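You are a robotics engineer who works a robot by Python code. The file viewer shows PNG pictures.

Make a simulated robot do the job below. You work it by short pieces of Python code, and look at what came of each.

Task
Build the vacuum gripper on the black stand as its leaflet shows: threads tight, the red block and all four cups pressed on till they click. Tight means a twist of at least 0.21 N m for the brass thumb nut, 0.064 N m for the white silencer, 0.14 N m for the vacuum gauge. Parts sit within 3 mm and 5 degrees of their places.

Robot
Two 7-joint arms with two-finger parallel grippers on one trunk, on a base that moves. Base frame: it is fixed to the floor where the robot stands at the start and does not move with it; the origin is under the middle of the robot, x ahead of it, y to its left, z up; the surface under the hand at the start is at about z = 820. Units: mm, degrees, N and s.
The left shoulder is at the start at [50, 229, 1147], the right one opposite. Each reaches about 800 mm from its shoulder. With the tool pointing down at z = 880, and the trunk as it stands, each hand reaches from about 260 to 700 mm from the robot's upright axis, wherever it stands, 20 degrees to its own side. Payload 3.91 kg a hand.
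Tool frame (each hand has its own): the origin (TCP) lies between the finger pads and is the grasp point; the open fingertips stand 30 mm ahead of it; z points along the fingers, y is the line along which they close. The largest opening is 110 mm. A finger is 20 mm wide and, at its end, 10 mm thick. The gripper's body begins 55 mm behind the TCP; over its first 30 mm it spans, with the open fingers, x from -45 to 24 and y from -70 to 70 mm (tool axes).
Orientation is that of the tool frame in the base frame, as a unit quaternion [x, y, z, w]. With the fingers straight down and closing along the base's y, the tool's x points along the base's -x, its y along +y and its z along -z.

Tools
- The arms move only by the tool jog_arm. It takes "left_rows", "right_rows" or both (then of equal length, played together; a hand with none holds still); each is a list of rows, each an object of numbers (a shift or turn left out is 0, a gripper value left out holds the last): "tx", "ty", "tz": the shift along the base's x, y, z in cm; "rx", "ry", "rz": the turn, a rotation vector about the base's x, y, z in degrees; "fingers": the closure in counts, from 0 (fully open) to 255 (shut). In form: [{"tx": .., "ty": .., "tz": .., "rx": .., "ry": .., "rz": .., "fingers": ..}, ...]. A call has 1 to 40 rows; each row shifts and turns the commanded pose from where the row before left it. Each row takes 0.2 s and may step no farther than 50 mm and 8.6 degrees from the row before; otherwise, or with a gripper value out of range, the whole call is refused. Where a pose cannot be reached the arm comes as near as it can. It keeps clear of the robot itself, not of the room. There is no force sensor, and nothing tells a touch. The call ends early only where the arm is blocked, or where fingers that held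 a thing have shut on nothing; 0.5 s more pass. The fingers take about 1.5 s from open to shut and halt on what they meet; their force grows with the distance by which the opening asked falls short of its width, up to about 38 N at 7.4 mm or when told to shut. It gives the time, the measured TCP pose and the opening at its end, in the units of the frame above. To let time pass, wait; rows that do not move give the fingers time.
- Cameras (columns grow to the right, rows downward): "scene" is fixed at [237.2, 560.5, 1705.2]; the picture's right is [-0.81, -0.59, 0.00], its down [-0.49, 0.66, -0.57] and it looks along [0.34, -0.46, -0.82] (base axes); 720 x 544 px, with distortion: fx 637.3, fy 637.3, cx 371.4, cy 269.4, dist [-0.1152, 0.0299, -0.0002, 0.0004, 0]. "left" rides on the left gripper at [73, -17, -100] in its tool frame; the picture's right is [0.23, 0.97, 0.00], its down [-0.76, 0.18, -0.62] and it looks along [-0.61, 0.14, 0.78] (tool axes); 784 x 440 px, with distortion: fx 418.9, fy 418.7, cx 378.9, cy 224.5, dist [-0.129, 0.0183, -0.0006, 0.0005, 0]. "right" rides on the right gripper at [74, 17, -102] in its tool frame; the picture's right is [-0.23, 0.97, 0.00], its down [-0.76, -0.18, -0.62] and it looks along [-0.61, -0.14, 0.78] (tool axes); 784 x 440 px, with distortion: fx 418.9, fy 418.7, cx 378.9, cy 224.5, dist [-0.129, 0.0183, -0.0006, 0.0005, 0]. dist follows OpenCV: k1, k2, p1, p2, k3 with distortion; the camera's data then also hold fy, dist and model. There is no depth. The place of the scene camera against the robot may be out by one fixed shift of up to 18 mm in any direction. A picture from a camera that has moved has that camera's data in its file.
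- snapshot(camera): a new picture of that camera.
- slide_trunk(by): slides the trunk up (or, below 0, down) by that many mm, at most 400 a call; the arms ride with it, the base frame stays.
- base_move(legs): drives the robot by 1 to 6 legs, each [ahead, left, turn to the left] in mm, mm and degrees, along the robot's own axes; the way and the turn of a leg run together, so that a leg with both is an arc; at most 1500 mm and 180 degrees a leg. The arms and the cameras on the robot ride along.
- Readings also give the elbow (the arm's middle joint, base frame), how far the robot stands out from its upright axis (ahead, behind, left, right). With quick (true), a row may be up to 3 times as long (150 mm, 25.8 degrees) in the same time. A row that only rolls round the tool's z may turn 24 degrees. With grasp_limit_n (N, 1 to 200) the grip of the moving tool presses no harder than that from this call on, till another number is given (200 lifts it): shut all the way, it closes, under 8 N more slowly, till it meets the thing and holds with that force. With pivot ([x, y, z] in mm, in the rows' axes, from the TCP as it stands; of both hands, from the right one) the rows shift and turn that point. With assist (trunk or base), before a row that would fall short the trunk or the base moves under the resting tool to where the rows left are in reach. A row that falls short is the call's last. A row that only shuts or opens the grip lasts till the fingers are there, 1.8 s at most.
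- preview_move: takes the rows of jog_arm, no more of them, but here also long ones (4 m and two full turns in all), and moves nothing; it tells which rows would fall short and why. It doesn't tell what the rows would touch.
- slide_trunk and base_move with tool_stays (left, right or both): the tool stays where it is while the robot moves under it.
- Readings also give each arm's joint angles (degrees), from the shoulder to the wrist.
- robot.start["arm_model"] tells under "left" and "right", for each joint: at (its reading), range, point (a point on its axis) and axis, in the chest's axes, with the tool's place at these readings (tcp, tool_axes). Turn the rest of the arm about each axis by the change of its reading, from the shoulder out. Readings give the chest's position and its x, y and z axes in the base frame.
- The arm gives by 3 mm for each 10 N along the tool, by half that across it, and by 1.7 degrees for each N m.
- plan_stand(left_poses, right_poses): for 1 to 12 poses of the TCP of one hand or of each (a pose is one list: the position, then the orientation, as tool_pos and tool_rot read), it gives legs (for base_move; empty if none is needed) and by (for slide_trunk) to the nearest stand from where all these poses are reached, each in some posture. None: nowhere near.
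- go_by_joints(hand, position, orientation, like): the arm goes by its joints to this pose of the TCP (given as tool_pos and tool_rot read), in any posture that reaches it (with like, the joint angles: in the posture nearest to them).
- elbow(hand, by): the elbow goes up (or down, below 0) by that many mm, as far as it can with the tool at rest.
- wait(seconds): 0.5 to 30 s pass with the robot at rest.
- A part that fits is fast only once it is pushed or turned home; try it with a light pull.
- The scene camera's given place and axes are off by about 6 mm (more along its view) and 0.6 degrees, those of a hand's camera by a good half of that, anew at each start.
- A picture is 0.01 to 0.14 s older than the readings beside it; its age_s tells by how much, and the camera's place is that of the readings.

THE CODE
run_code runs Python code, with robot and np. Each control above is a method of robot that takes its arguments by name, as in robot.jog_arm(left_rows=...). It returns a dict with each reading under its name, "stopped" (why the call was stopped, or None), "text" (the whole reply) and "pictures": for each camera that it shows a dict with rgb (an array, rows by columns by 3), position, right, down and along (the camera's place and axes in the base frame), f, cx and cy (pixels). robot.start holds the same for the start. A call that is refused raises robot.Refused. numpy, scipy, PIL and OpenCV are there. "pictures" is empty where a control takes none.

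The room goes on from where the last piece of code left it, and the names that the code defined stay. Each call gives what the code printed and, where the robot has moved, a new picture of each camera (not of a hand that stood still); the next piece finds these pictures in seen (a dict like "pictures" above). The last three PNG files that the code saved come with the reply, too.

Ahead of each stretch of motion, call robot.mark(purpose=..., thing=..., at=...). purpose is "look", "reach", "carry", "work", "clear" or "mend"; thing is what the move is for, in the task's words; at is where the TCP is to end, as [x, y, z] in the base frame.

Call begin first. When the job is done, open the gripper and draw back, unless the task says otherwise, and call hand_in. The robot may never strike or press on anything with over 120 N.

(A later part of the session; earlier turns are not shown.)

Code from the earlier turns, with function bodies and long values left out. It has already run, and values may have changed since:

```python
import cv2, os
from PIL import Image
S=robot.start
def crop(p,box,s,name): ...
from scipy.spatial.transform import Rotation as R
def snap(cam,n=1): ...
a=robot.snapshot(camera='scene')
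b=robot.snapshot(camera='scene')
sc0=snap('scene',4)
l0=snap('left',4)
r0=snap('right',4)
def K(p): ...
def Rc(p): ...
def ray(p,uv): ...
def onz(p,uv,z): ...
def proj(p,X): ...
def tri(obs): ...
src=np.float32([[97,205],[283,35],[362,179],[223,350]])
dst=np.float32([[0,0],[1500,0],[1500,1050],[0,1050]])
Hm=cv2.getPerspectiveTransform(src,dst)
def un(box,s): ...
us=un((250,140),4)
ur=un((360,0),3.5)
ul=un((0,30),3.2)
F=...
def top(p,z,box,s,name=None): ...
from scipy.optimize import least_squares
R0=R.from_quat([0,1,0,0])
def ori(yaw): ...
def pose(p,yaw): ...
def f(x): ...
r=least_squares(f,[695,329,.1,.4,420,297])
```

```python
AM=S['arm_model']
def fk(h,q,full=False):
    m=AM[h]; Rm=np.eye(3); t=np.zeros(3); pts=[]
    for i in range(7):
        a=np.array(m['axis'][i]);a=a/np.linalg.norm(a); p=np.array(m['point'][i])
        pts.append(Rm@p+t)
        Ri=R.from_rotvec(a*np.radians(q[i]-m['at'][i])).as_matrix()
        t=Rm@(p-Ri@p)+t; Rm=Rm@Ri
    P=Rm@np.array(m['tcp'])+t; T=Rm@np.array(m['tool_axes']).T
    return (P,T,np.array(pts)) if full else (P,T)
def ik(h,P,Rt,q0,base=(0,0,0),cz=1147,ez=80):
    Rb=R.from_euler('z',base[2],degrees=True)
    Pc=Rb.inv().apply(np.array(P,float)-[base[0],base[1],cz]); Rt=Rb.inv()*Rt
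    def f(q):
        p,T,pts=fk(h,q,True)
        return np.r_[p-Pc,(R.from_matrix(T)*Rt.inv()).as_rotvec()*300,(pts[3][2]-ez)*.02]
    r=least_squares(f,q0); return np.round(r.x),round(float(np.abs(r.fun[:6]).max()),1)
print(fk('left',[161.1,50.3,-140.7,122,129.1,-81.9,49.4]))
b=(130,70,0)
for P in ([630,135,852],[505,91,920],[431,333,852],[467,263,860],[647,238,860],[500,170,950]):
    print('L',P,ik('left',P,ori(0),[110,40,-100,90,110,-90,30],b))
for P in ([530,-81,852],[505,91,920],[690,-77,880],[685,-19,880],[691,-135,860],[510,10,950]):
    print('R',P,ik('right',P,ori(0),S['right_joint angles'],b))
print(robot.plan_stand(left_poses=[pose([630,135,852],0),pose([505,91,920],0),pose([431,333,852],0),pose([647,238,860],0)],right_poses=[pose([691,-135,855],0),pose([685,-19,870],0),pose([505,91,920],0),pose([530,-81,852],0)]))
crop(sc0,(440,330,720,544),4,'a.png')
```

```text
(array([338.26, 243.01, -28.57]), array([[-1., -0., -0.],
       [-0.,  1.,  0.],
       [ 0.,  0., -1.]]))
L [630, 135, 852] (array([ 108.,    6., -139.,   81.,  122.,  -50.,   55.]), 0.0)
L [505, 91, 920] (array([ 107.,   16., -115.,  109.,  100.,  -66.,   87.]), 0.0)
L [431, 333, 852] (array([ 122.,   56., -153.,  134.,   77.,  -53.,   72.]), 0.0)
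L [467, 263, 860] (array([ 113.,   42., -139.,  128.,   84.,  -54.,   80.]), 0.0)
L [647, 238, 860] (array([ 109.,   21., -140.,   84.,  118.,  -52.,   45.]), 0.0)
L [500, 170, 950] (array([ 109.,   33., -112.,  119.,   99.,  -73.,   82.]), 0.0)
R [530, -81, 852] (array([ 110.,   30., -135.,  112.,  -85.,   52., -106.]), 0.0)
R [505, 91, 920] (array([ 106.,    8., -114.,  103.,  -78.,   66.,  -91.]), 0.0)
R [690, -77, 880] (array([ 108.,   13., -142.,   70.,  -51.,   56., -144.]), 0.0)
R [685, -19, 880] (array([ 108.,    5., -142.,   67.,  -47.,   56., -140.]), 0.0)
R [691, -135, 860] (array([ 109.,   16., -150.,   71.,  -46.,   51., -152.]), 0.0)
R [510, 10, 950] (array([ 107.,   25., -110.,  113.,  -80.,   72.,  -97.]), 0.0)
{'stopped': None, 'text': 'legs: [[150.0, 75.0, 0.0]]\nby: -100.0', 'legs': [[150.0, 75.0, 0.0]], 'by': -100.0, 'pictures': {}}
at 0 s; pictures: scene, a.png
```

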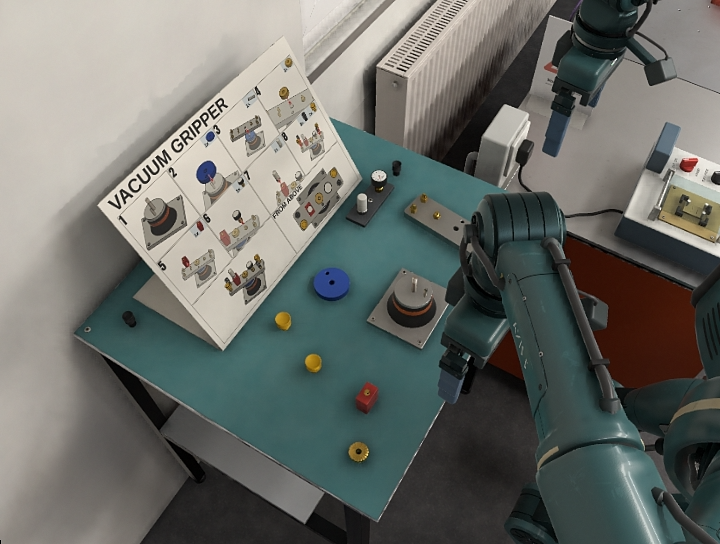

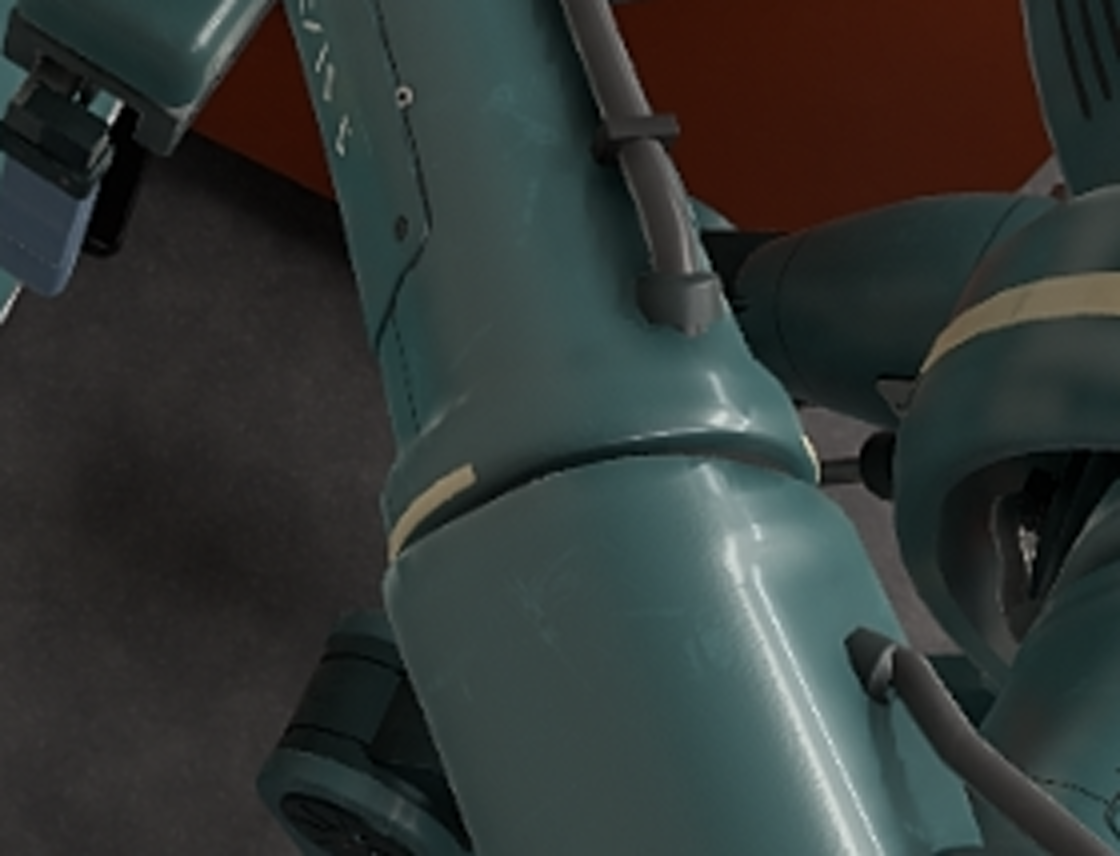

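```python
for n,uv in dict(hub=(528,540),wheelfront=(505,525),wheelfront2=(525,484),legRF=(466,392),legLB=(201,480),cab1=(490,362),cab2=(522,380),shelfLF=(305,522),shelfLB=(160,430),leg=(360,540)).items():
    print(n,[onz(sc0,uv,z) for z in (0,80,200,400)])
for n,uv in dict(t2a=(565,228),t2b=(690,290),tRB=(335,120),tR=(500,187)).items(): print(n,onz(sc0,uv,820))
print(onz(r0,(257,53),820),onz(l0,(522,70),820),onz(l0,(680,140),0))
crop(r0,(150,0,450,120),4,'a.png')
```

```text
hub [array([108.87,  55.83,   0.  ]), array([114.89,  79.51,  80.  ]), array([123.92, 115.02, 200.  ]), array([138.97, 174.21, 400.  ])]
wheelfront [array([176.85,  57.3 ,   0.  ]), array([179.68,  80.9 ,  80.  ]), array([183.93, 116.32, 200.  ]), array([191.01, 175.34, 400.  ])]
wheelfront2 [array([187.28, -67.17,   0.  ]), array([189.62, -37.73,  80.  ]), array([193.14,   6.44, 200.  ]), array([198.99,  80.06, 400.  ])]
legRF [array([ 457.9 , -201.99,    0.  ]), array([ 447.54, -166.22,   80.  ]), array([ 432.01, -112.56,  200.  ]), array([406.13, -23.13, 400.  ])]
legLB [array([894.99, 439.71,   0.  ]), array([864.13, 445.37,  80.  ]), array([817.84, 453.87, 200.  ]), array([740.68, 468.04, 400.  ])]
cab1 [array([ 450.53, -326.02,    0.  ]), array([ 440.52, -284.43,   80.  ]), array([ 425.51, -222.04,  200.  ]), array([ 400.49, -118.06,  400.  ])]
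cab2 [array([ 344.1 , -330.66,    0.  ]), array([ 339.08, -288.86,   80.  ]), array([ 331.56, -226.14,  200.  ]), array([ 319.02, -121.62,  400.  ])]
shelfLF [array([600.82, 355.94,   0.  ]), array([583.77, 365.54,  80.  ]), array([558.18, 379.93, 200.  ]), array([515.53, 403.93, 400.  ])]
shelfLB [array([1087.57,  408.24,    0.  ]), array([1047.67,  415.38,   80.  ]), array([987.83, 426.1 , 200.  ]), array([888.09, 443.96, 400.  ])]
leg [array([459.2 , 307.33,   0.  ]), array([448.78, 319.2 ,  80.  ]), array([433.16, 337.02, 200.  ]), array([407.12, 366.72, 400.  ])]
t2a [ 372.27 -208.28  820.  ]
t2b [ 137.03 -216.72  820.  ]
tRB [ 875.13 -184.5   820.  ]
tR [ 514.97 -223.74  820.  ]
[ 423.51 -233.78  820.  ] [359.38 386.85 820.  ] [ 616.83 1363.67    0.  ]
at 0 s; pictures: a.png
```

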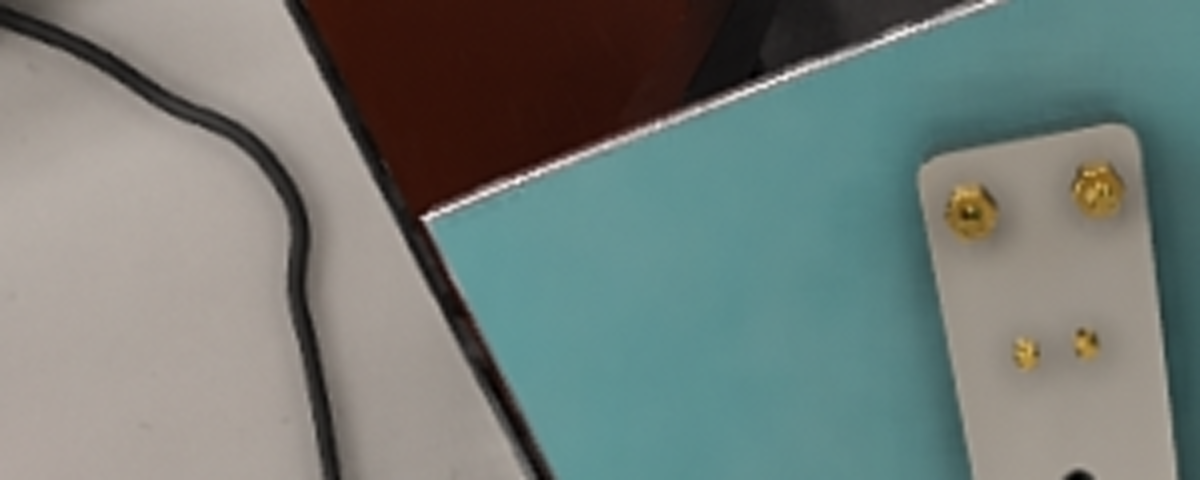

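```python
LOG=[]; V={}
def show(r,hs=('left','right')):
    print('t',r['t'],'stopped',r['stopped'],'base',r['robot x, y, heading'],'chest',r['chest position'])
    for h in hs:
        e=(R.from_quat(r[h+'_tool_rot'])*R0.inv()); zz=R.from_quat(r[h+'_tool_rot']).as_matrix()[:,2]
        print(h,r[h+'_tool_pos'],'yaw %.2f'%e.as_euler('ZYX',degrees=True)[0],'lean',np.degrees(zz[:2]),'gap',r[h+'_finger_gap'],'q',r[h+'_joint angles'])
def views(name,cams=('left','right','scene'),n=3):
    for c in cams:
        p=snap(c,n); p['rd']={k:v for k,v in last.items() if k!='pictures'}; p['cam']=c
        p['cmd']=(CMD[c][0].copy(),CMD[c][1]) if c in CMD else None
        V[c[0]+str(name)]=p
CMD={}
for k,p,c in (('l0',l0,'left'),('r0',r0,'right'),('s0',sc0,'scene')):
    p['rd']={a:b for a,b in S.items() if a!='pictures'};p['cam']=c;p['cmd']=None;V[k]=p
robot.mark(purpose='reach',thing='blue disc',at=[630,135,853])
last=robot.base_move(legs=[[130,70,0]]); print(last['text']); show(last)
views(1)
```

```text
t: 1.7
left_tool_pos: [468.1, 311.5, 1119.5]
left_tool_rot: [-0.001, 1.0, 0.0, 0.0]
left_finger_gap: 109.9
left_joint angles: [-18.9, 129.7, 39.3, 122.0, 129.1, -81.9, 49.4]
left_elbow: [258.4, 528.9, 1338.6]
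right_tool_pos: [535.4, -28.5, 1163.3]
right_tool_rot: [0.0, 1.0, 0.0, 0.0]
right_finger_gap: 109.9
right_joint angles: [123.1, 30.1, -93.8, 97.9, -59.8, 98.7, -110.8]
right_elbow: [412.6, -298.2, 1295.9]
trunk travel left (down, up): [-367.0, 136.0]
robot x, y, heading: [131.0, 72.9, 0.1]
stands out: [450.0, 295.0, 533.0, 427.0]
chest position: [130.0, 70.5, 1147.6]
chest axes: [[1.0, 0.0001, -0.0006], [-0.0001, 1.0, -0.0003], [0.0006, 0.0003, 1.0]]
t 1.7 stopped None base [131.0, 72.9, 0.1] chest [130.0, 70.5, 1147.6]
left [468.1, 311.5, 1119.5] yaw 0.11 lean [0. 0.] gap 109.9 q [-18.9, 129.7, 39.3, 122.0, 129.1, -81.9, 49.4]
right [535.4, -28.5, 1163.3] yaw 0.00 lean [0. 0.] gap 109.9 q [123.1, 30.1, -93.8, 97.9, -59.8, 98.7, -110.8]
at 2 s; pictures: scene, right, left
```

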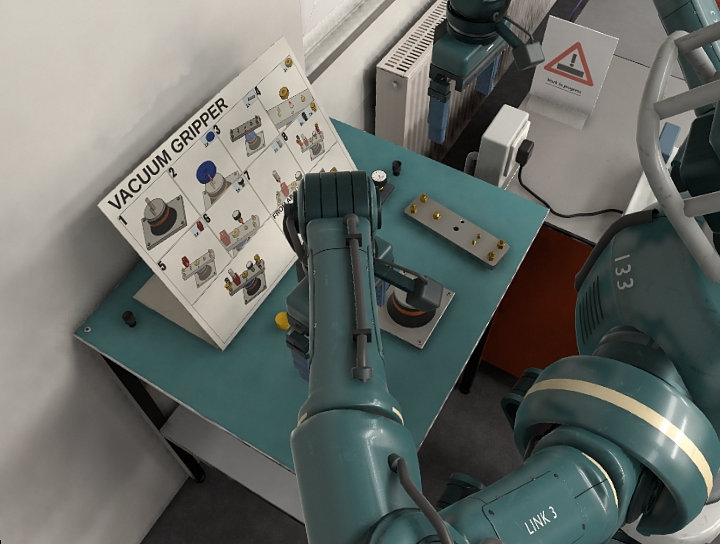

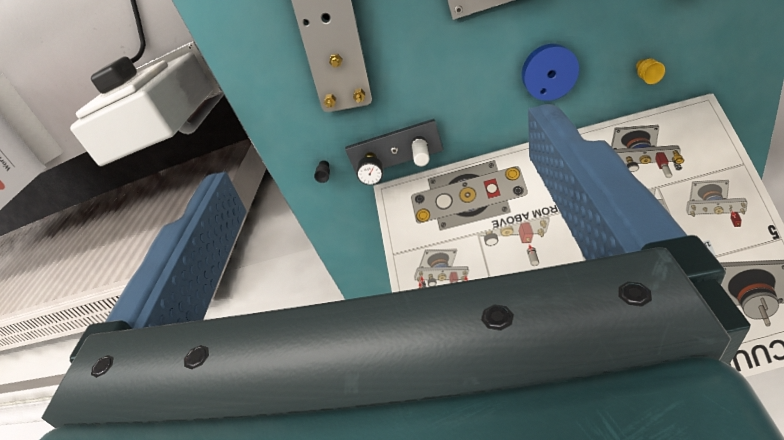

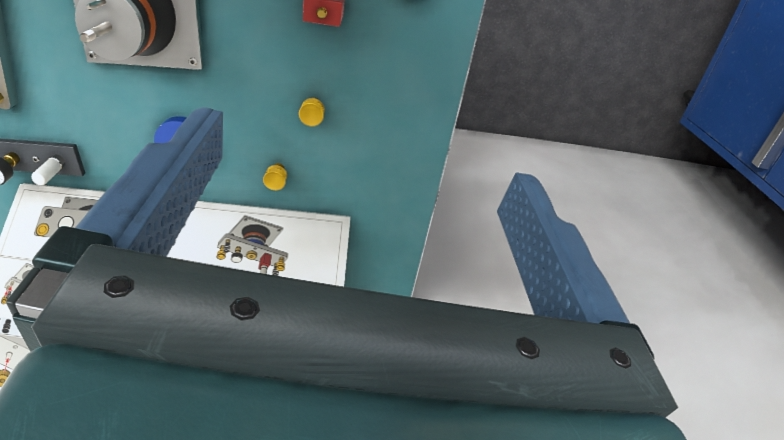

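```python
for k in ('l0','l1','r0','r1'):
    p=V[k];h=p['cam'];Rt=R.from_quat(p['rd'][h+'_tool_rot'])
    print(k,Rt.inv().apply(p['position']-np.array(p['rd'][h+'_tool_pos'])),np.round(Rc(p).T,4).tolist())
b=(130,70,0)
q0=np.array(last['left_joint angles'])
for P,ez in (([560,210,1040],80),([560,210,1040],40),([590,180,1010],60)):
    q1,e=ik('left',P,ori(0),[110,40,-100,90,110,-90,30],b,ez=ez);print(q1,e)
    for s in np.linspace(0,1,9):
        p,T,pts=fk('left',q0+(q1-q0)*s,True);print('  ',p+[130,70,1147],T[:,2],pts[3]+[130,70,1147])
crop(V['r1'],(300,20,784,300),3.2,'a.png')
Image.open('a.png').rotate(180).save('a.png')
```

```text
l0 [  72.34  -18.96 -100.6 ] [[-0.2277, 0.9737, -0.0007], [0.762, 0.1787, 0.6224], [0.6062, 0.1411, -0.7827]]
l1 [  70.93  -15.16 -101.4 ] [[-0.2287, 0.9735, -0.0001], [0.7613, 0.179, 0.6231], [0.6067, 0.1425, -0.7821]]
r0 [  74.3   17.2 -101.9] [[0.2276, 0.9738, 0.0009], [0.7609, -0.1784, 0.6238], [0.6076, -0.1413, -0.7815]]
r1 [  74.1   15.7 -100.9] [[0.2257, 0.9742, -0.0002], [0.7613, -0.1763, 0.624], [0.6079, -0.141, -0.7815]]
[109.  39. -98. 106. 105. -90.  66.] 0.0
   [ 468.24  313.03 1118.38] [-0.  0. -1.] [ 261.95  529.37 1338.57]
   [ 472.52  381.56 1125.21] [ 0.08 -0.11 -0.99] [ 206.35  568.16 1299.79]
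   [ 472.67  421.02 1108.43] [ 0.13 -0.26 -0.96] [ 178.54  594.87 1241.58]
   [ 482.27  423.91 1079.03] [ 0.14 -0.4  -0.9 ] [ 184.25  607.86 1179.73]
   [ 502.21  392.45 1052.51] [ 0.09 -0.51 -0.85] [ 220.86  606.51 1130.95]
   [ 523.88  338.07 1037.91] [ 0.01 -0.54 -0.84] [ 278.09  591.21 1108.54]
   [ 539.06  278.31 1033.95] [-0.07 -0.47 -0.88] [ 340.73  563.34 1119.15]
   [ 548.44  231.85 1035.  ] [-0.08 -0.28 -0.96] [ 392.62  524.99 1161.45]
   [ 561.    213.09 1041.69] [ 0.  0. -1.] [ 420.49  478.62 1226.93]
[ 99.  39. -85. 106.  99. -98.  68.] 0.0
   [ 468.24  313.03 1118.38] [-0.  0. -1.] [ 261.95  529.37 1338.57]
   [ 472.55  381.54 1125.55] [ 0.08 -0.09 -0.99] [ 209.49  567.91 1299.65]
   [ 471.84  423.69 1109.72] [ 0.12 -0.22 -0.97] [ 182.33  594.54 1242.59]
   [ 479.4   432.11 1080.38] [ 0.13 -0.35 -0.93] [ 185.92  607.7  1181.02]
   [ 497.84  407.65 1052.04] [ 0.09 -0.45 -0.89] [ 218.76  606.71 1129.64]
   [ 520.63  358.96 1034.95] [ 0.01 -0.48 -0.88] [ 272.78  591.82 1100.8 ]
   [ 539.42  300.07 1030.65] [-0.06 -0.42 -0.91] [ 335.28  564.18 1101.68]
   [ 551.52  246.55 1034.79] [-0.07 -0.25 -0.97] [ 391.94  525.64 1132.84]
   [ 561.95  211.25 1044.72] [ 0.01  0.   -1.  ] [ 430.07  478.54 1188.44]
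[103.  32. -97.  98. 101. -88.  65.] 0.0
   [ 468.24  313.03 1118.38] [-0.  0. -1.] [ 261.95  529.37 1338.57]
   [ 477.95  384.94 1123.76] [ 0.09 -0.13 -0.99] [ 208.07  570.46 1295.35]
   [ 482.51  427.78 1102.63] [ 0.14 -0.28 -0.95] [ 182.81  597.53 1232.77]
   [ 496.56  431.09 1066.69] [ 0.15 -0.43 -0.89] [ 191.89  608.75 1167.02]
   [ 521.35  395.59 1033.45] [ 0.09 -0.54 -0.84] [ 232.45  603.5  1115.12]
   [ 547.35  333.24 1013.74] [-0.   -0.57 -0.82] [ 293.83  582.44 1090.53]
   [ 565.3   263.58 1006.68] [-0.09 -0.49 -0.87] [ 360.45  547.39 1099.82]
   [ 576.17  207.58 1005.9 ] [-0.1  -0.3  -0.95] [ 415.91  501.   1141.34]
   [ 591.04  180.85 1011.75] [ 0.   -0.01 -1.  ] [ 446.96  446.36 1206.19]
at 2 s; pictures: a.png
```

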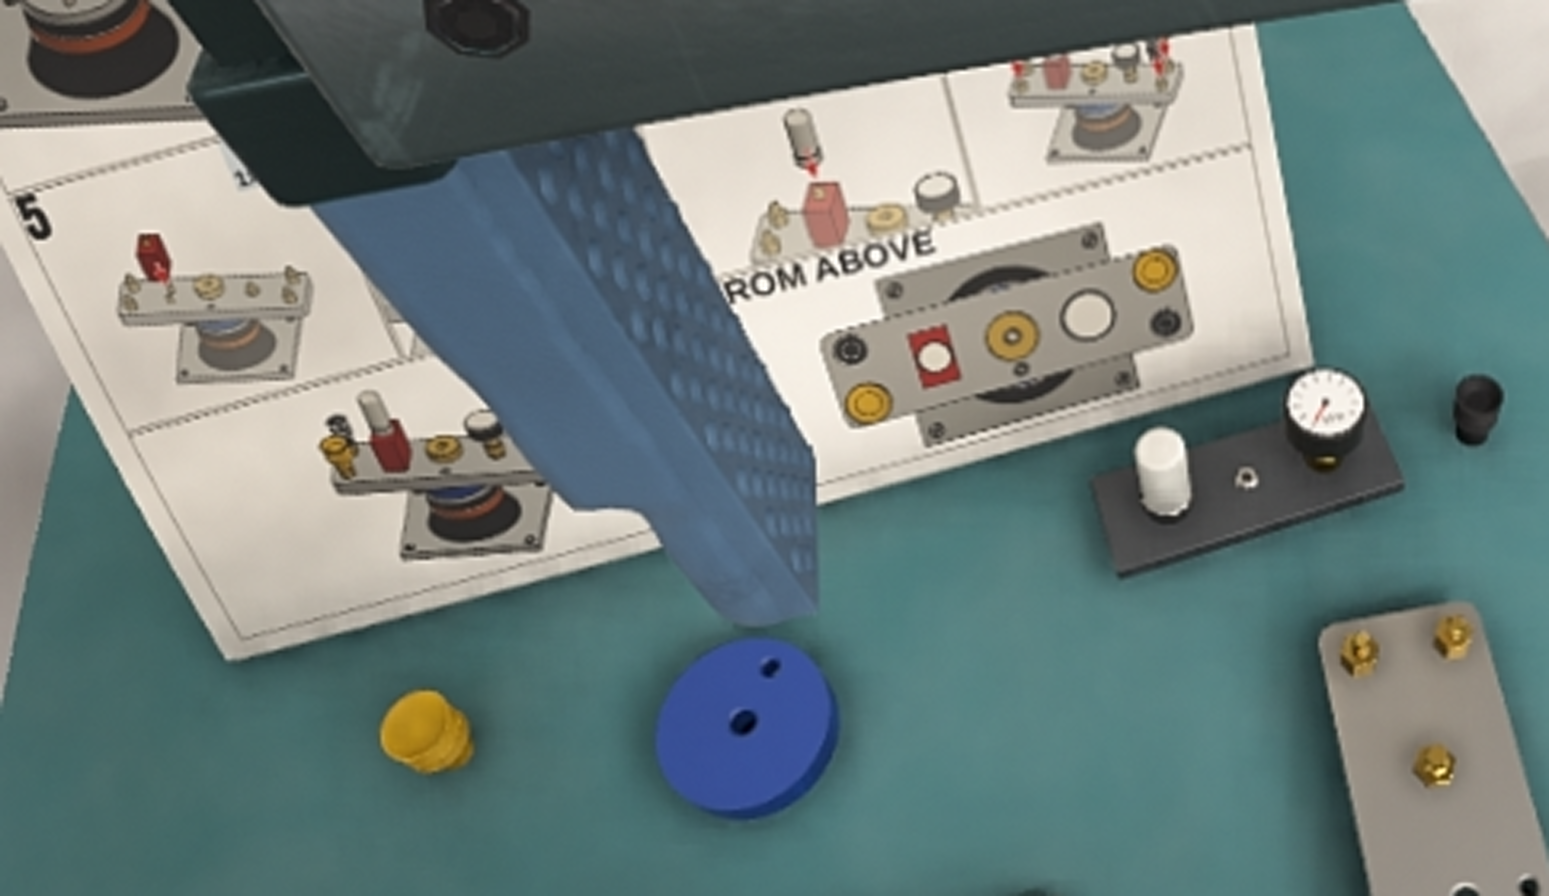

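```python
P=[560,215,1020]
q1,e=ik('left',P,ori(-60),[110,40,-100,90,110,-90,0],b,ez=60);print(q1,e)
robot.mark(purpose='reach',thing='blue disc',at=[630,135,853])
last=robot.go_by_joints(hand='left',position=P,orientation=[float(v) for v in ori(-60).as_quat()],like=[float(v) for v in q1]); show(last)
CMD['left']=[np.array(P,float),ori(-60)]
views(2)
print(V['l2']['position'],V['r2']['position'])
```

```text
[104.  40. -96. 107. 101. -90.   7.] 0.0
t 6.2 stopped None base [131.5, 73.2, 0.1] chest [130.0, 70.5, 1147.6]
left [558.9, 216.3, 1020.8] yaw -60.10 lean [-0.02 -0.26] gap 109.9 q [100.8, 40.3, -91.8, 107.0, 99.5, -92.4, 6.7]
right [535.4, -28.5, 1163.6] yaw 0.00 lean [0. 0.] gap 109.9 q [123.1, 30.1, -93.8, 97.9, -59.7, 98.7, -110.9]
[ 510.9  269.1 1120.8] [ 461.2  -12.9 1264.5]
at 6 s; pictures: scene, left
```

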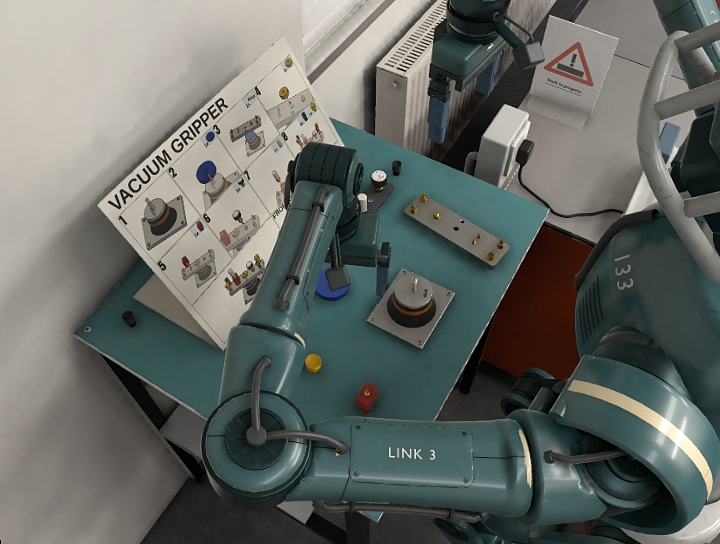

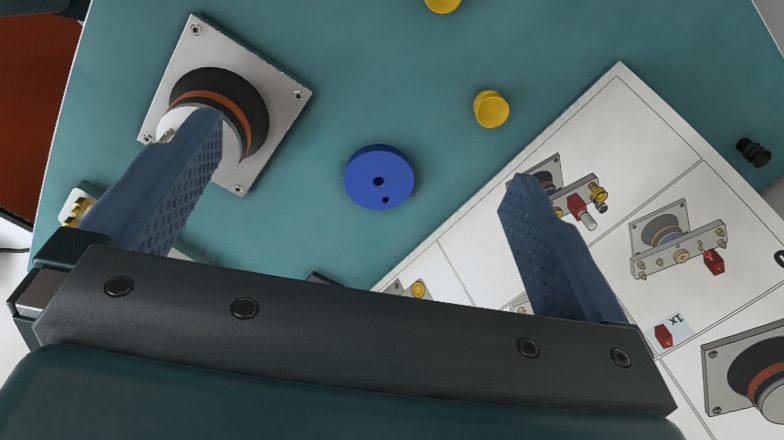

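```python
from PIL import ImageDraw
MP={'left':np.array([73,-17,-100.]),'right':np.array([74,17,-102.])}
MR={}
for h in MP:
    MR[h]=R.concatenate([R.from_quat(p['rd'][h+'_tool_rot']).inv()*R.from_matrix(Rc(p)) for p in V.values() if p['cam']==h]).mean()
    print(MR[h].as_matrix().T.round(4).tolist())
def mk(p,pos,Rm):
    q=dict(p);q['position']=pos;q['right'],q['down'],q['along']=Rm.T;return q
for h in MP:
    print(h,proj(mk(V[h[0]+'0'],MP[h],MR[h].as_matrix()),[[10,-55,30],[-10,-55,30],[10,55,30],[-10,55,30]]).tolist())
PT={k:tri([o for o in v if o[0] is not sc0] if len(v)==3 else v)[0] for k,v in F.items()}
PT['scr_fr']=PT['scr_fl']+PT['scr_nr']-PT['scr_nl']
PT['hscr']=tri([(r0,ur(366,784)),(V['r1'],(394,150)),(V['l1'],(36,159))])[0]
PT['lfl']=tri([(r0,ur(1324,614)),(V['r1'],(713,93)),(V['l1'],(350,216)),(V['l2'],(620,61))])[0]
print(PT)
MON={}
def montage(items,name='a.png',w=12,s=8,cols=8,gam=1):
    n=len(items); c=2*w*s; im=Image.new('RGB',(cols*c,((n+cols-1)//cols)*c)); d=ImageDraw.Draw(im); L=[]
    for i,(v,k,uv) in enumerate(items):
        M=np.array([[1/s,0,uv[0]-w],[0,1/s,uv[1]-w]])
        pa=cv2.warpAffine(V[v]['rgb'],M,(c,c),flags=cv2.INTER_CUBIC|cv2.WARP_INVERSE_MAP)
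        if gam!=1: pa=(255*(pa/255.)**gam).astype('u1')
        x,y=(i%cols)*c,(i//cols)*c; im.paste(Image.fromarray(pa),(x,y))
        d.ellipse([x+c/2-1,y+c/2-1,x+c/2+1,y+c/2+1],fill='red'); d.text((x+2,y+2),f'{i} {v} {k}',fill='magenta',font_size=14); d.rectangle([x,y,x+c,y+c],outline='white')
        L.append((v,k,np.array(uv),np.array([x+c/2,y+c/2]),s))
    MON[name]=L; im.save(name)
vis={'l0':'plate_c plate_p scr_nl scr_fl scr_nr blue_c blue_p nut y1 y2','r0':'plate_c plate_p scr_nl scr_fl scr_nr hscr lfl y1 y2 gauge',
's0':'plate_c plate_p scr_nl scr_fl scr_fr hscr lfl blue_c blue_p nut y1 y2 gauge','l1':'scr_fl scr_fr hscr lfl y1 y2','r1':'plate_c plate_p scr_fr hscr lfl blue_c blue_p y2 gauge','l2':'scr_nl scr_fl scr_fr scr_nr lfl blue_c blue_p'}
items=[(v,k,proj(V[v],PT[k])[0]) for v in vis for k in vis[v].split()]
montage(items,w=16,s=6)
```

```text
[[0.2265, 0.974, 0.0002], [-0.7623, 0.1774, -0.6225], [-0.6063, 0.1409, 0.7826]]
[[-0.2264, 0.974, -0.0004], [-0.761, -0.1771, -0.6241], [-0.6079, -0.141, 0.7814]]
left [[224.020257033955, 104.69214316751571], [223.1239775433743, 156.35970711237943], [531.9026182907608, 169.384301960844], [509.87183104505823, 212.02613023304733]]
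right [[228.64493119332118, 168.04235739731854], [250.18737398348014, 210.15147617605697], [532.2430009981255, 104.14681593582144], [533.2029289431256, 155.11260552151592]]
{'plate_c': array([534.44, -82.3 , 833.89]), 'plate_p': array([ 533.95, -102.03,  833.94]), 'scr_nl': array([461.53, 136.99, 832.43]), 'scr_fl': array([542.69, 146.04, 833.75]), 'scr_nr': array([472.4 ,  35.48, 831.43]), 'red_top': array([468.48, 261.01, 866.23]), 'y1': array([563.76, 264.36, 852.14]), 'y2': array([647.65, 236.81, 850.21]), 'blue_c': array([630.35, 134.57, 837.27]), 'blue_p': array([646.72, 125.64, 838.89]), 'nut': array([430.67, 332.78, 830.35]), 'stud': array([504.44,  92.49, 910.6 ]), 'pin': array([484.64,  89.76, 895.56]), 'gauge': array([689.95, -76.69, 870.32]), 'sil': array([684.77, -18.9 , 870.56]), 'k1': array([ 691.22, -135.01,  851.6 ]), 'gport': array([574.46, -83.92, 842.94]), 'scr_fr': array([553.56,  44.53, 832.74]), 'hscr': array([700.04, -48.46, 823.43]), 'lfl': array([696.25, 328.45, 829.04])}
at 6 s; pictures: a.png
```

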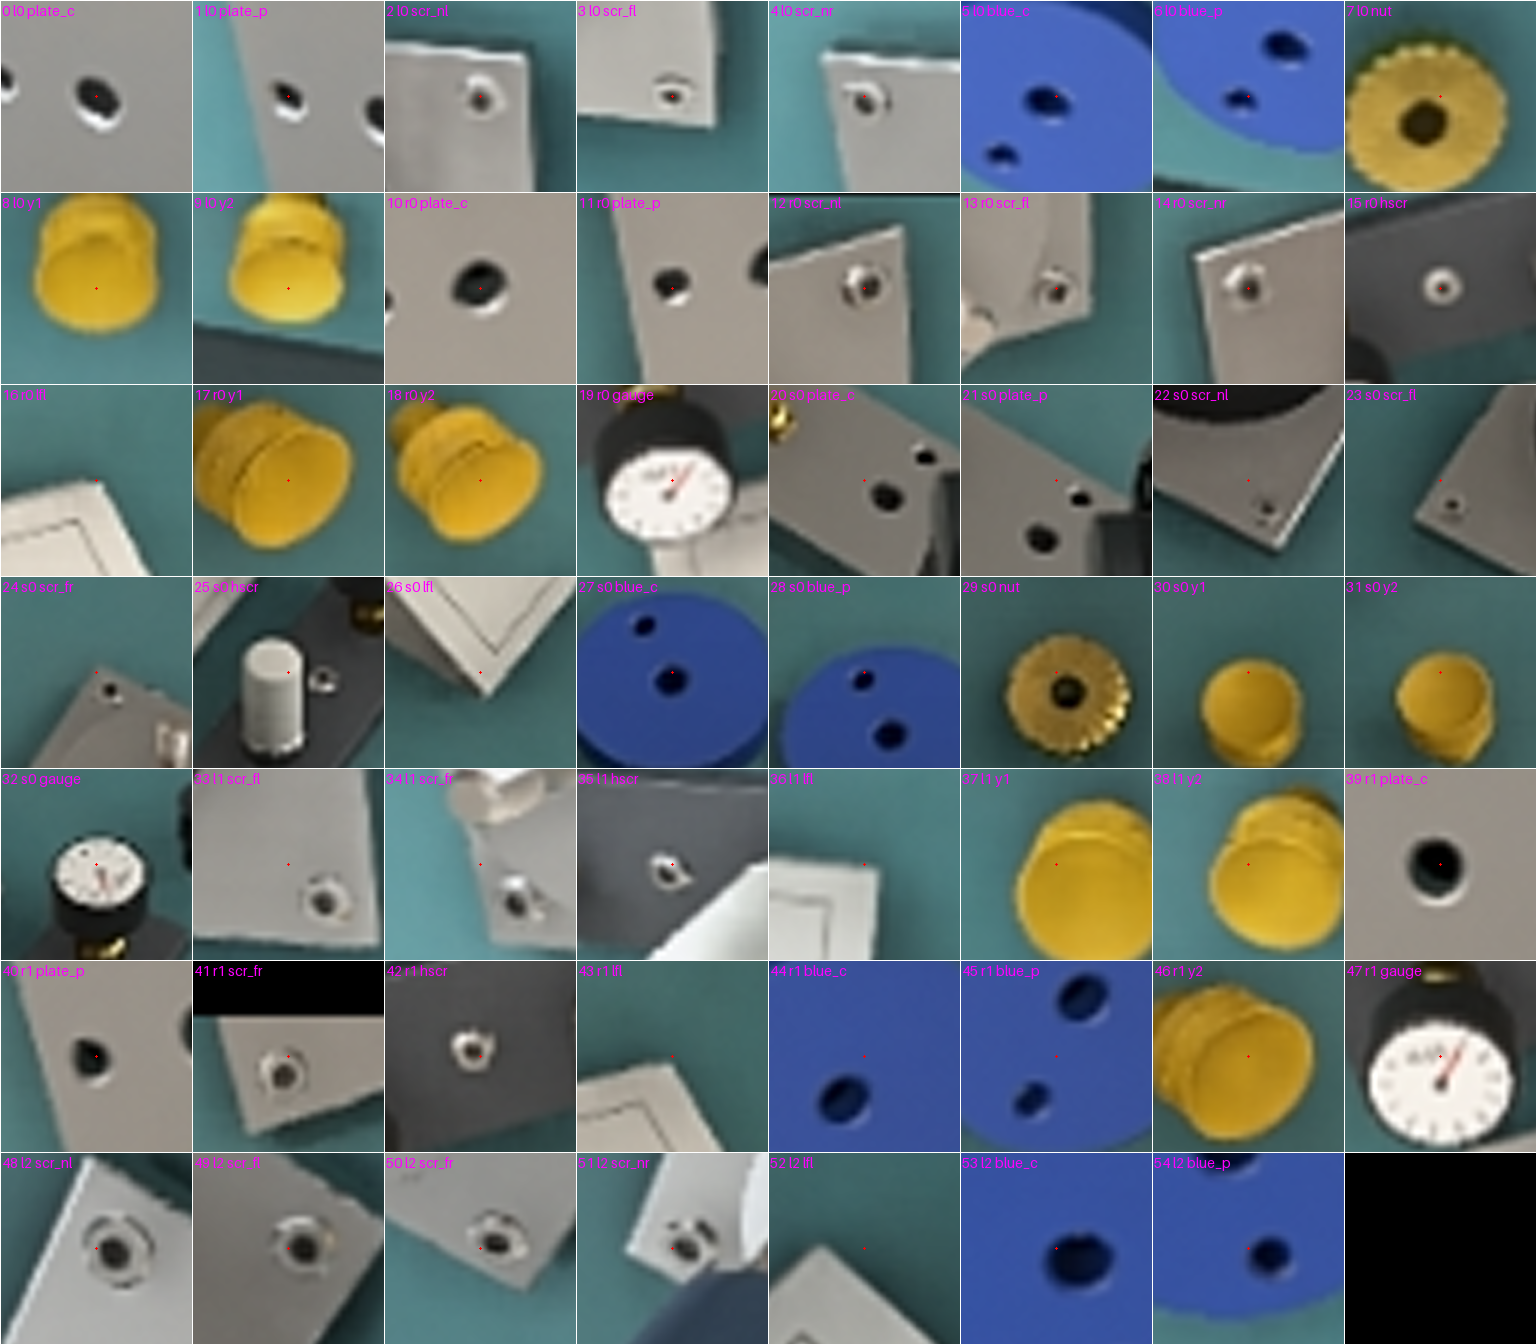

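```python
OBS={}
def darkc(v,uv,rad=2.5):
    g=V[v]['rgb'].astype('f4').mean(2); s=6; w=rad+2
    for it in range(2):
        M=np.array([[1/s,0,uv[0]-w],[0,1/s,uv[1]-w]]);c=int(2*w*s)+1
        pa=cv2.warpAffine(g,M,(c,c),flags=cv2.INTER_CUBIC|cv2.WARP_INVERSE_MAP,borderMode=cv2.BORDER_REPLICATE)
        Y,X=np.mgrid[:c,:c]/s-w; rr=np.hypot(X,Y); m=rr<rad
        lo=pa[m].min(); hi=np.median(pa[(rr>rad)&(rr<w)])
        W=np.clip((lo+.6*(hi-lo))-pa,0,.3*(hi-lo))*m
        uv=uv+np.array([(W*X).sum(),(W*Y).sum()])/W.sum()
    return uv
def picks(d,name='a.png',rad=2.5):
    for i,xy in d.items():
        v,k,uv,c,s=MON[name][i]; u=uv+(np.array(xy[:2])-c)/s; sg=xy[2] if len(xy)>2 else .5
        if 'scr' in k: u=darkc(v,u,rad); sg=.25
        OBS[v,k]=(u,sg)
picks({0:(98,101),1:(289,99),2:(480,99),3:(672,97),4:(865,102),5:(1047,103),6:(1240,101),7:(1424,123),8:(97,283),9:(287,284),10:(480,287),11:(672,287),12:(869,287),13:(1057,291),14:(1250,288),15:(1442,289),16:(99,481),17:(293,486),18:(485,489),19:(669,495),20:(887,497),21:(1080,497),22:(1268,508),23:(1452,505),24:(111,690),25:(323,678),26:(486,698),27:(672,680),28:(863,680),29:(1068,692),30:(1249,704),31:(1442,694),32:(100,872),33:(324,903),34:(516,904),35:(667,874),36:(880,868),37:(1089,900),38:(1277,892),39:(1437,869),40:(91,1060),41:(284,1076),42:(473,1051),43:(671,1062),44:(845,1100),45:(1033,1100),46:(1249,1074),47:(1441,1083),48:(114,1253),49:(303,1249),50:(496,1243),51:(685,1250),52:(822,1244),53:(1079,1262),54:(1270,1257)})
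def toolprior(p):
    h=p['cam']; r1=R.from_quat(p['rd'][h+'_tool_rot']); r2=R.from_matrix(Rc(p))*MR[h].inv()
    Rt=R.concatenate([r1,r2]).mean([1,1.5])
    return (np.array(p['rd'][h+'_tool_pos'])+p['position']-Rt.apply(MP[h]))/2,Rt
MC={'left':np.zeros(6),'right':np.zeros(6),'scene':np.zeros(6)}; DV={}
def tool(v,dv=None):
    p=V[v]
    if 'tp' not in p: p['tp']=toolprior(p)
    P,Rt=p['tp']; d=DV.get(v,np.zeros(6)) if dv is None else dv
    return P+d[:3],R.from_rotvec(np.radians(d[3:]))*Rt
def mount(h,m=None):
    m=MC[h] if m is None else m
    return MP[h]+m[:3],R.from_rotvec(np.radians(m[3:]))*MR[h]
def C(v,m=None,dv=None):
    p=V[v];h=p['cam']
    if h=='scene':
        m=MC[h] if m is None else m
        return mk(p,p['position']+m[:3],R.from_rotvec(np.radians(m[3:])).as_matrix()@Rc(p))
    P,Rt=tool(v,dv); mp,mr=mount(h,m)
    return mk(p,P+Rt.apply(mp),(Rt*mr).as_matrix())
def CT(v):
    mp,mr=mount(V[v]['cam']); return mk(V[v],mp,mr.as_matrix())
def pj(p,P):
    Cc=(np.asarray(P,float)-p['position'])@Rc(p); x=Cc[...,0]/Cc[...,2]; y=Cc[...,1]/Cc[...,2]
    k1,k2,p1,p2,_=p['dist']; r2=x*x+y*y; g=1+k1*r2+k2*r2*r2
    return np.stack([p['f']*(x*g+2*p1*x*y+p2*(r2+2*x*x))+p['cx'],p['fy']*(y*g+p1*(r2+2*y*y)+2*p2*x*y)+p['cy']],-1)
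EXTRA=[lambda P:[(P[k][2]-P['scr_nl'][2])/.1 for k in('scr_fl','scr_fr','scr_nr')]+[(P['blue_c'][2]-P['blue_p'][2])/.1,(P['plate_c'][2]-P['plate_p'][2])/.1,(P['y1'][2]-P['y2'][2])/.1]]
def ba(pr=True):
    ks=sorted({k for v,k in OBS}); vs=sorted({v for v,k in OBS}); hv=[v for v in vs if v[0]!='s']; hs=list(MC)
    x0=np.concatenate([MC[h] for h in hs]+[DV.get(v,np.zeros(6)) for v in hv]+[PT[k] for k in ks])
    by={v:[k for k in ks if (v,k) in OBS] for v in vs}
    U={v:np.array([OBS[v,k][0] for k in by[v]]) for v in vs}; SG={v:np.array([[OBS[v,k][1]] for k in by[v]]) for v in vs}
    def up(x):
        return dict(zip(hs,x[:18].reshape(3,6))),dict(zip(hv,x[18:18+6*len(hv)].reshape(-1,6))),dict(zip(ks,x[18+6*len(hv):].reshape(-1,3)))
    def f(x):
        m,d,P=up(x); o=[]
        for v in vs: o.append(((pj(C(v,m[V[v]['cam']],d.get(v)),[P[k] for k in by[v]])-U[v])/SG[v]).ravel())
        for h in hs: o.append(m[h]/([12]*3+[.5]*3 if h=='scene' else [2.5]*3+[.3]*3))
        for v in hv: o.append(d[v]/([.65]*3+[.06]*3))
        for k in ks: o.append((P[k]-PT[k])/50)
        for e in EXTRA: o.append(np.ravel(e(P)))
        return np.concatenate(o)
    r=least_squares(f,x0,loss='soft_l1',f_scale=2); m,d,P=up(r.x); sm,sd,sP=up(np.sqrt(np.diag(np.linalg.inv(r.jac.T@r.jac))))
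    MC.update(m);DV.update(d);PT.update(P)
    print('chi2',2*r.cost,'dof',len(r.fun)-len(x0)-3*len(ks))
    for h in hs: print(h,m[h],sm[h])
    if pr:
        for v in hv[-8:]: print(v,d[v])
        for k in (ks if pr is True else pr): print(k,P[k],sP[k])
    for (v,k),(u,sg) in OBS.items():
        e=pj(C(v),PT[k])-u
        if np.abs(e).max()>2.5*sg: print('out',v,k,e)
ba()
```

```text
chi2 22.2892454774659 dof 74
left [ 5.48  2.16 -2.93 -0.32 -0.03 -0.05] [1.37 1.35 2.22 0.14 0.14 0.17]
right [ 0.72  2.32  2.48  0.13  0.07 -0.03] [1.45 1.64 2.22 0.16 0.17 0.17]
scene [10.7   5.23 -1.38 -0.16  0.29  0.1 ] [4.42 4.04 4.71 0.23 0.26 0.19]
l0 [-0.08  0.47  0.15  0.02 -0.    0.01]
l1 [-0.3  -0.81  0.18 -0.02  0.01 -0.04]
l2 [ 0.41  0.08 -0.16  0.   -0.01  0.03]
r0 [ 0.04 -0.19 -0.08 -0.01 -0.01  0.  ]
r1 [-0.09  0.34 -0.07  0.    0.01 -0.  ]
blue_c [639.55 136.35 826.92] [1.33 1.15 2.85]
blue_p [657.09 126.8  826.93] [1.4  1.18 2.85]
gauge [698.29 -76.4  861.65] [1.88 1.53 3.11]
hscr [695.33 -46.91 825.32] [1.59 1.41 2.91]
lfl [699.13 335.15 820.37] [1.75 1.62 3.11]
nut [431.56 338.71 830.93] [1.36 1.4  3.34]
plate_c [534.56 -81.06 828.38] [1.2  1.34 2.9 ]
plate_p [ 533.86 -101.15  828.38] [1.23 1.41 2.9 ]
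scr_fl [545.1  150.24 825.19] [1.04 0.99 2.75]
scr_fr [556.3   46.66 825.17] [1.07 1.05 2.75]
scr_nl [461.59 141.15 825.18] [0.93 0.94 2.75]
scr_nr [472.71  37.71 825.19] [0.95 1.   2.75]
y1 [567.39 271.96 842.3 ] [1.23 1.23 2.84]
y2 [652.22 243.16 842.3 ] [1.44 1.29 2.84]
at 6 s; pictures: none, as the robot has not moved
```

```python
montage([('l0','A',(215,120)),('l2','B',(215,155)),('l0','C',(520,180)),('l1','D',(505,208)),('r0','A',(220,180)),('r0','B',(240,208)),('r1','C',(537,113)),('r0','D',(535,153))],w=24,s=8,cols=4)
for h in 'lr':
    print(h,pj(CT(h+'0'),[[10,-55,30],[-10,-55,30],[10,55,30],[-10,55,30]]).round(1).tolist())
```

```text
l [[217.6, 114.4], [217.3, 163.7], [516.1, 175.3], [495.7, 216.3]]
r [[222.8, 174.5], [244.8, 216.4], [528.5, 110.9], [529.7, 161.9]]
at 6 s; pictures: a.png
```

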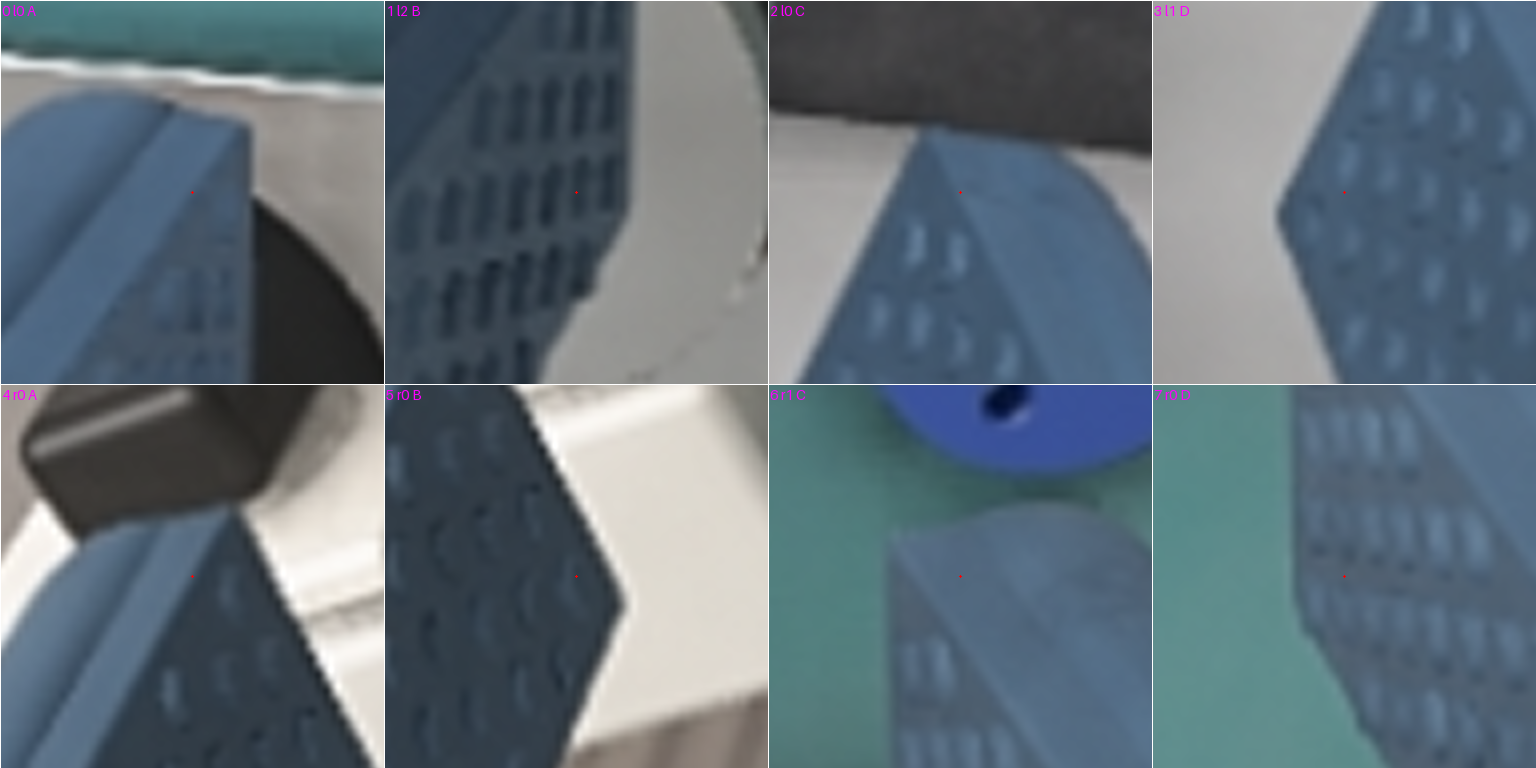

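```python
TIP={'left':np.array([(222.4,111.75),(222,157.8),(515.75,171.6),(496.6,210.75)]),'right':np.array([(225.6,170.75),(246.4,211.6),(528.1,107.5),(528.75,156.6)])}
TP=np.array([9.6,54.95,30.])
def ba(pr=True,nv=8):
    global TP
    ks=sorted({k for v,k in OBS}); vs=[v for v in V if any((v,k) in OBS for k in ks)]; hv=[v for v in vs if v[0]!='s']; hs=list(MC)
    x0=np.concatenate([MC[h] for h in hs]+[DV.get(v,np.zeros(6)) for v in hv]+[PT[k] for k in ks]+[TP])
    by={v:[k for k in ks if (v,k) in OBS] for v in vs}
    U={v:np.array([OBS[v,k][0] for k in by[v]]) for v in vs}; SG={v:np.array([[OBS[v,k][1]] for k in by[v]]) for v in vs}
    def up(x):
        return dict(zip(hs,x[:18].reshape(3,6))),dict(zip(hv,x[18:18+6*len(hv)].reshape(-1,6))),dict(zip(ks,x[18+6*len(hv):-3].reshape(-1,3)))
    def f(x):
        m,d,P=up(x); o=[]
        for v in vs: o.append(((pj(C(v,m[V[v]['cam']],d.get(v)),[P[k] for k in by[v]])-U[v])/SG[v]).ravel())
        for h in hs: o.append(m[h]/([12]*3+[.5]*3 if h=='scene' else [3.5]*3+[.3]*3))
        for h in TIP:
            mp,mr=mount(h,m[h]); o.append(((pj(mk(V[h[0]+'0'],mp,mr.as_matrix()),np.array([[1,-1,1],[-1,-1,1],[1,1,1],[-1,1,1]])*x[-3:])-TIP[h])/.5).ravel())
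        o.append((x[-3:]-[10,54.95,30])/[.5,.3,.5])
        for v in hv: o.append(d[v]/([.65]*3+[.06]*3))
        for k in ks: o.append((P[k]-PT[k])/50)
        for e in EXTRA: o.append(np.ravel(e(P)))
        return np.concatenate(o)
    r=least_squares(f,x0,loss='soft_l1',f_scale=2); m,d,P=up(r.x); sm,sd,sP=up(np.sqrt(np.diag(np.linalg.inv(r.jac.T@r.jac))))
    MC.update(m);DV.update(d);PT.update(P);TP=r.x[-3:]
    print('chi2',2*r.cost,'dof',len(r.fun)-len(x0)-3*len(ks),TP)
    for h in hs: print(h,m[h],sm[h])
    if pr:
        for v in hv[-nv:]: print(v,d[v],tool(v)[0],None if V[v]['cmd'] is None else V[v]['cmd'][0])
        for k in (ks if pr is True else pr): print(k,P[k],sP[k])
    for (v,k),(u,sg) in OBS.items():
        e=pj(C(v),PT[k])-u
        if np.abs(e).max()>2.5*sg: print('out',v,k,e)
ba()
def circ(c,r,n=60):
    a=np.linspace(0,2*np.pi,n,endpoint=False); return np.array(c,float)+r*np.c_[np.cos(a),np.sin(a),0*a]
def over(p,cen,w,s,pts=(),gam=1):
    uv=pj(p,cen) if len(cen)==3 else np.array(cen,float); c=int(2*w*s)
    pa=cv2.warpAffine(p['rgb'],np.array([[1/s,0,uv[0]-w],[0,1/s,uv[1]-w]]),(c,c),flags=cv2.INTER_CUBIC|cv2.WARP_INVERSE_MAP)
    if gam!=1: pa=(255*(pa/255.)**gam).astype('u1')
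    cols=[(255,0,0),(0,255,0),(255,0,255),(0,255,255),(255,255,255),(0,0,255)]
    for i,P in enumerate(pts):
        for q in (pj(p,np.atleast_2d(P))-uv+w)*s:
            if np.abs(q).max()<1e4: cv2.circle(pa,(int(round(q[0])),int(round(q[1]))),1,cols[i%6],-1)
    return pa
def grid(ims,name='a.png',cols=3):
    ims=list(ims)
    while len(ims)%cols: ims.append(np.zeros_like(ims[0]))
    Image.fromarray(np.vstack([np.hstack(ims[i:i+cols]) for i in range(0,len(ims),cols)])).save(name)
c=PT['blue_c']
grid([over(C(v),c,50,5,[circ(c,30),circ(c-[0,0,10],30)]) for v in('l0','r1','l2')])
print(tri([(C('s0'),us(658,555)),(C('r0'),ur(873,338)),(C('l1'),(86,37))]))
```

```text
chi2 24.66626842857051 dof 90 [ 9.61 54.96 30.09]
left [ 5.06  1.26 -5.82 -0.35 -0.01 -0.06] [0.52 0.39 0.84 0.11 0.12 0.08]
right [ 0.19  1.66  0.33  0.05  0.09 -0.04] [0.52 0.4  0.83 0.11 0.13 0.09]
scene [11.46  3.64  0.57 -0.13  0.31  0.09] [4.09 3.29 4.15 0.22 0.26 0.12]
l0 [-0.05  0.5   0.07  0.02 -0.    0.01] [ 339.69  241.99 1119.97] None
r0 [ 0.05 -0.13 -0.02 -0.01 -0.01  0.01] [ 405.39  -98.14 1163.42] None
l1 [-0.43 -0.86  0.11 -0.02  0.01 -0.04] [ 468.72  311.57 1120.33] None
r1 [-0.28  0.3   0.02  0.    0.01 -0.  ] [ 535.07  -28.85 1162.77] None
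l2 [ 0.76  0.08 -0.19 -0.   -0.02  0.03] [ 561.21  215.18 1020.71] [ 560.  215. 1020.]
blue_c [639.29 135.95 830.24] [1.01 0.66 1.56]
blue_p [656.8  126.42 830.25] [1.06 0.67 1.56]
gauge [697.86 -76.37 864.72] [1.53 0.94 2.09]
hscr [694.89 -46.9  828.56] [1.23 0.83 1.72]
lfl [698.72 334.43 823.86] [1.43 0.92 2.03]
nut [431.65 337.96 834.39] [1.04 0.83 2.26]
plate_c [534.49 -81.01 831.62] [0.87 0.81 1.63]
plate_p [ 533.79 -101.05  831.62] [0.88 0.85 1.63]
scr_fl [545.01 149.82 828.5 ] [0.76 0.52 1.36]
scr_fr [556.19  46.44 828.48] [0.8  0.62 1.36]
scr_nl [461.64 140.73 828.49] [0.67 0.52 1.36]
scr_nr [472.75  37.48 828.5 ] [0.69 0.6  1.36]
y1 [567.26 271.33 845.66] [0.94 0.65 1.63]
y2 [651.93 242.57 845.66] [1.12 0.68 1.63]
(array([508.9 ,  94.58, 908.34]), [array([-0.2, -0.3]), array([ 0. , -0.7]), array([0.2, 0.2])])
at 6 s; pictures: a.png
```

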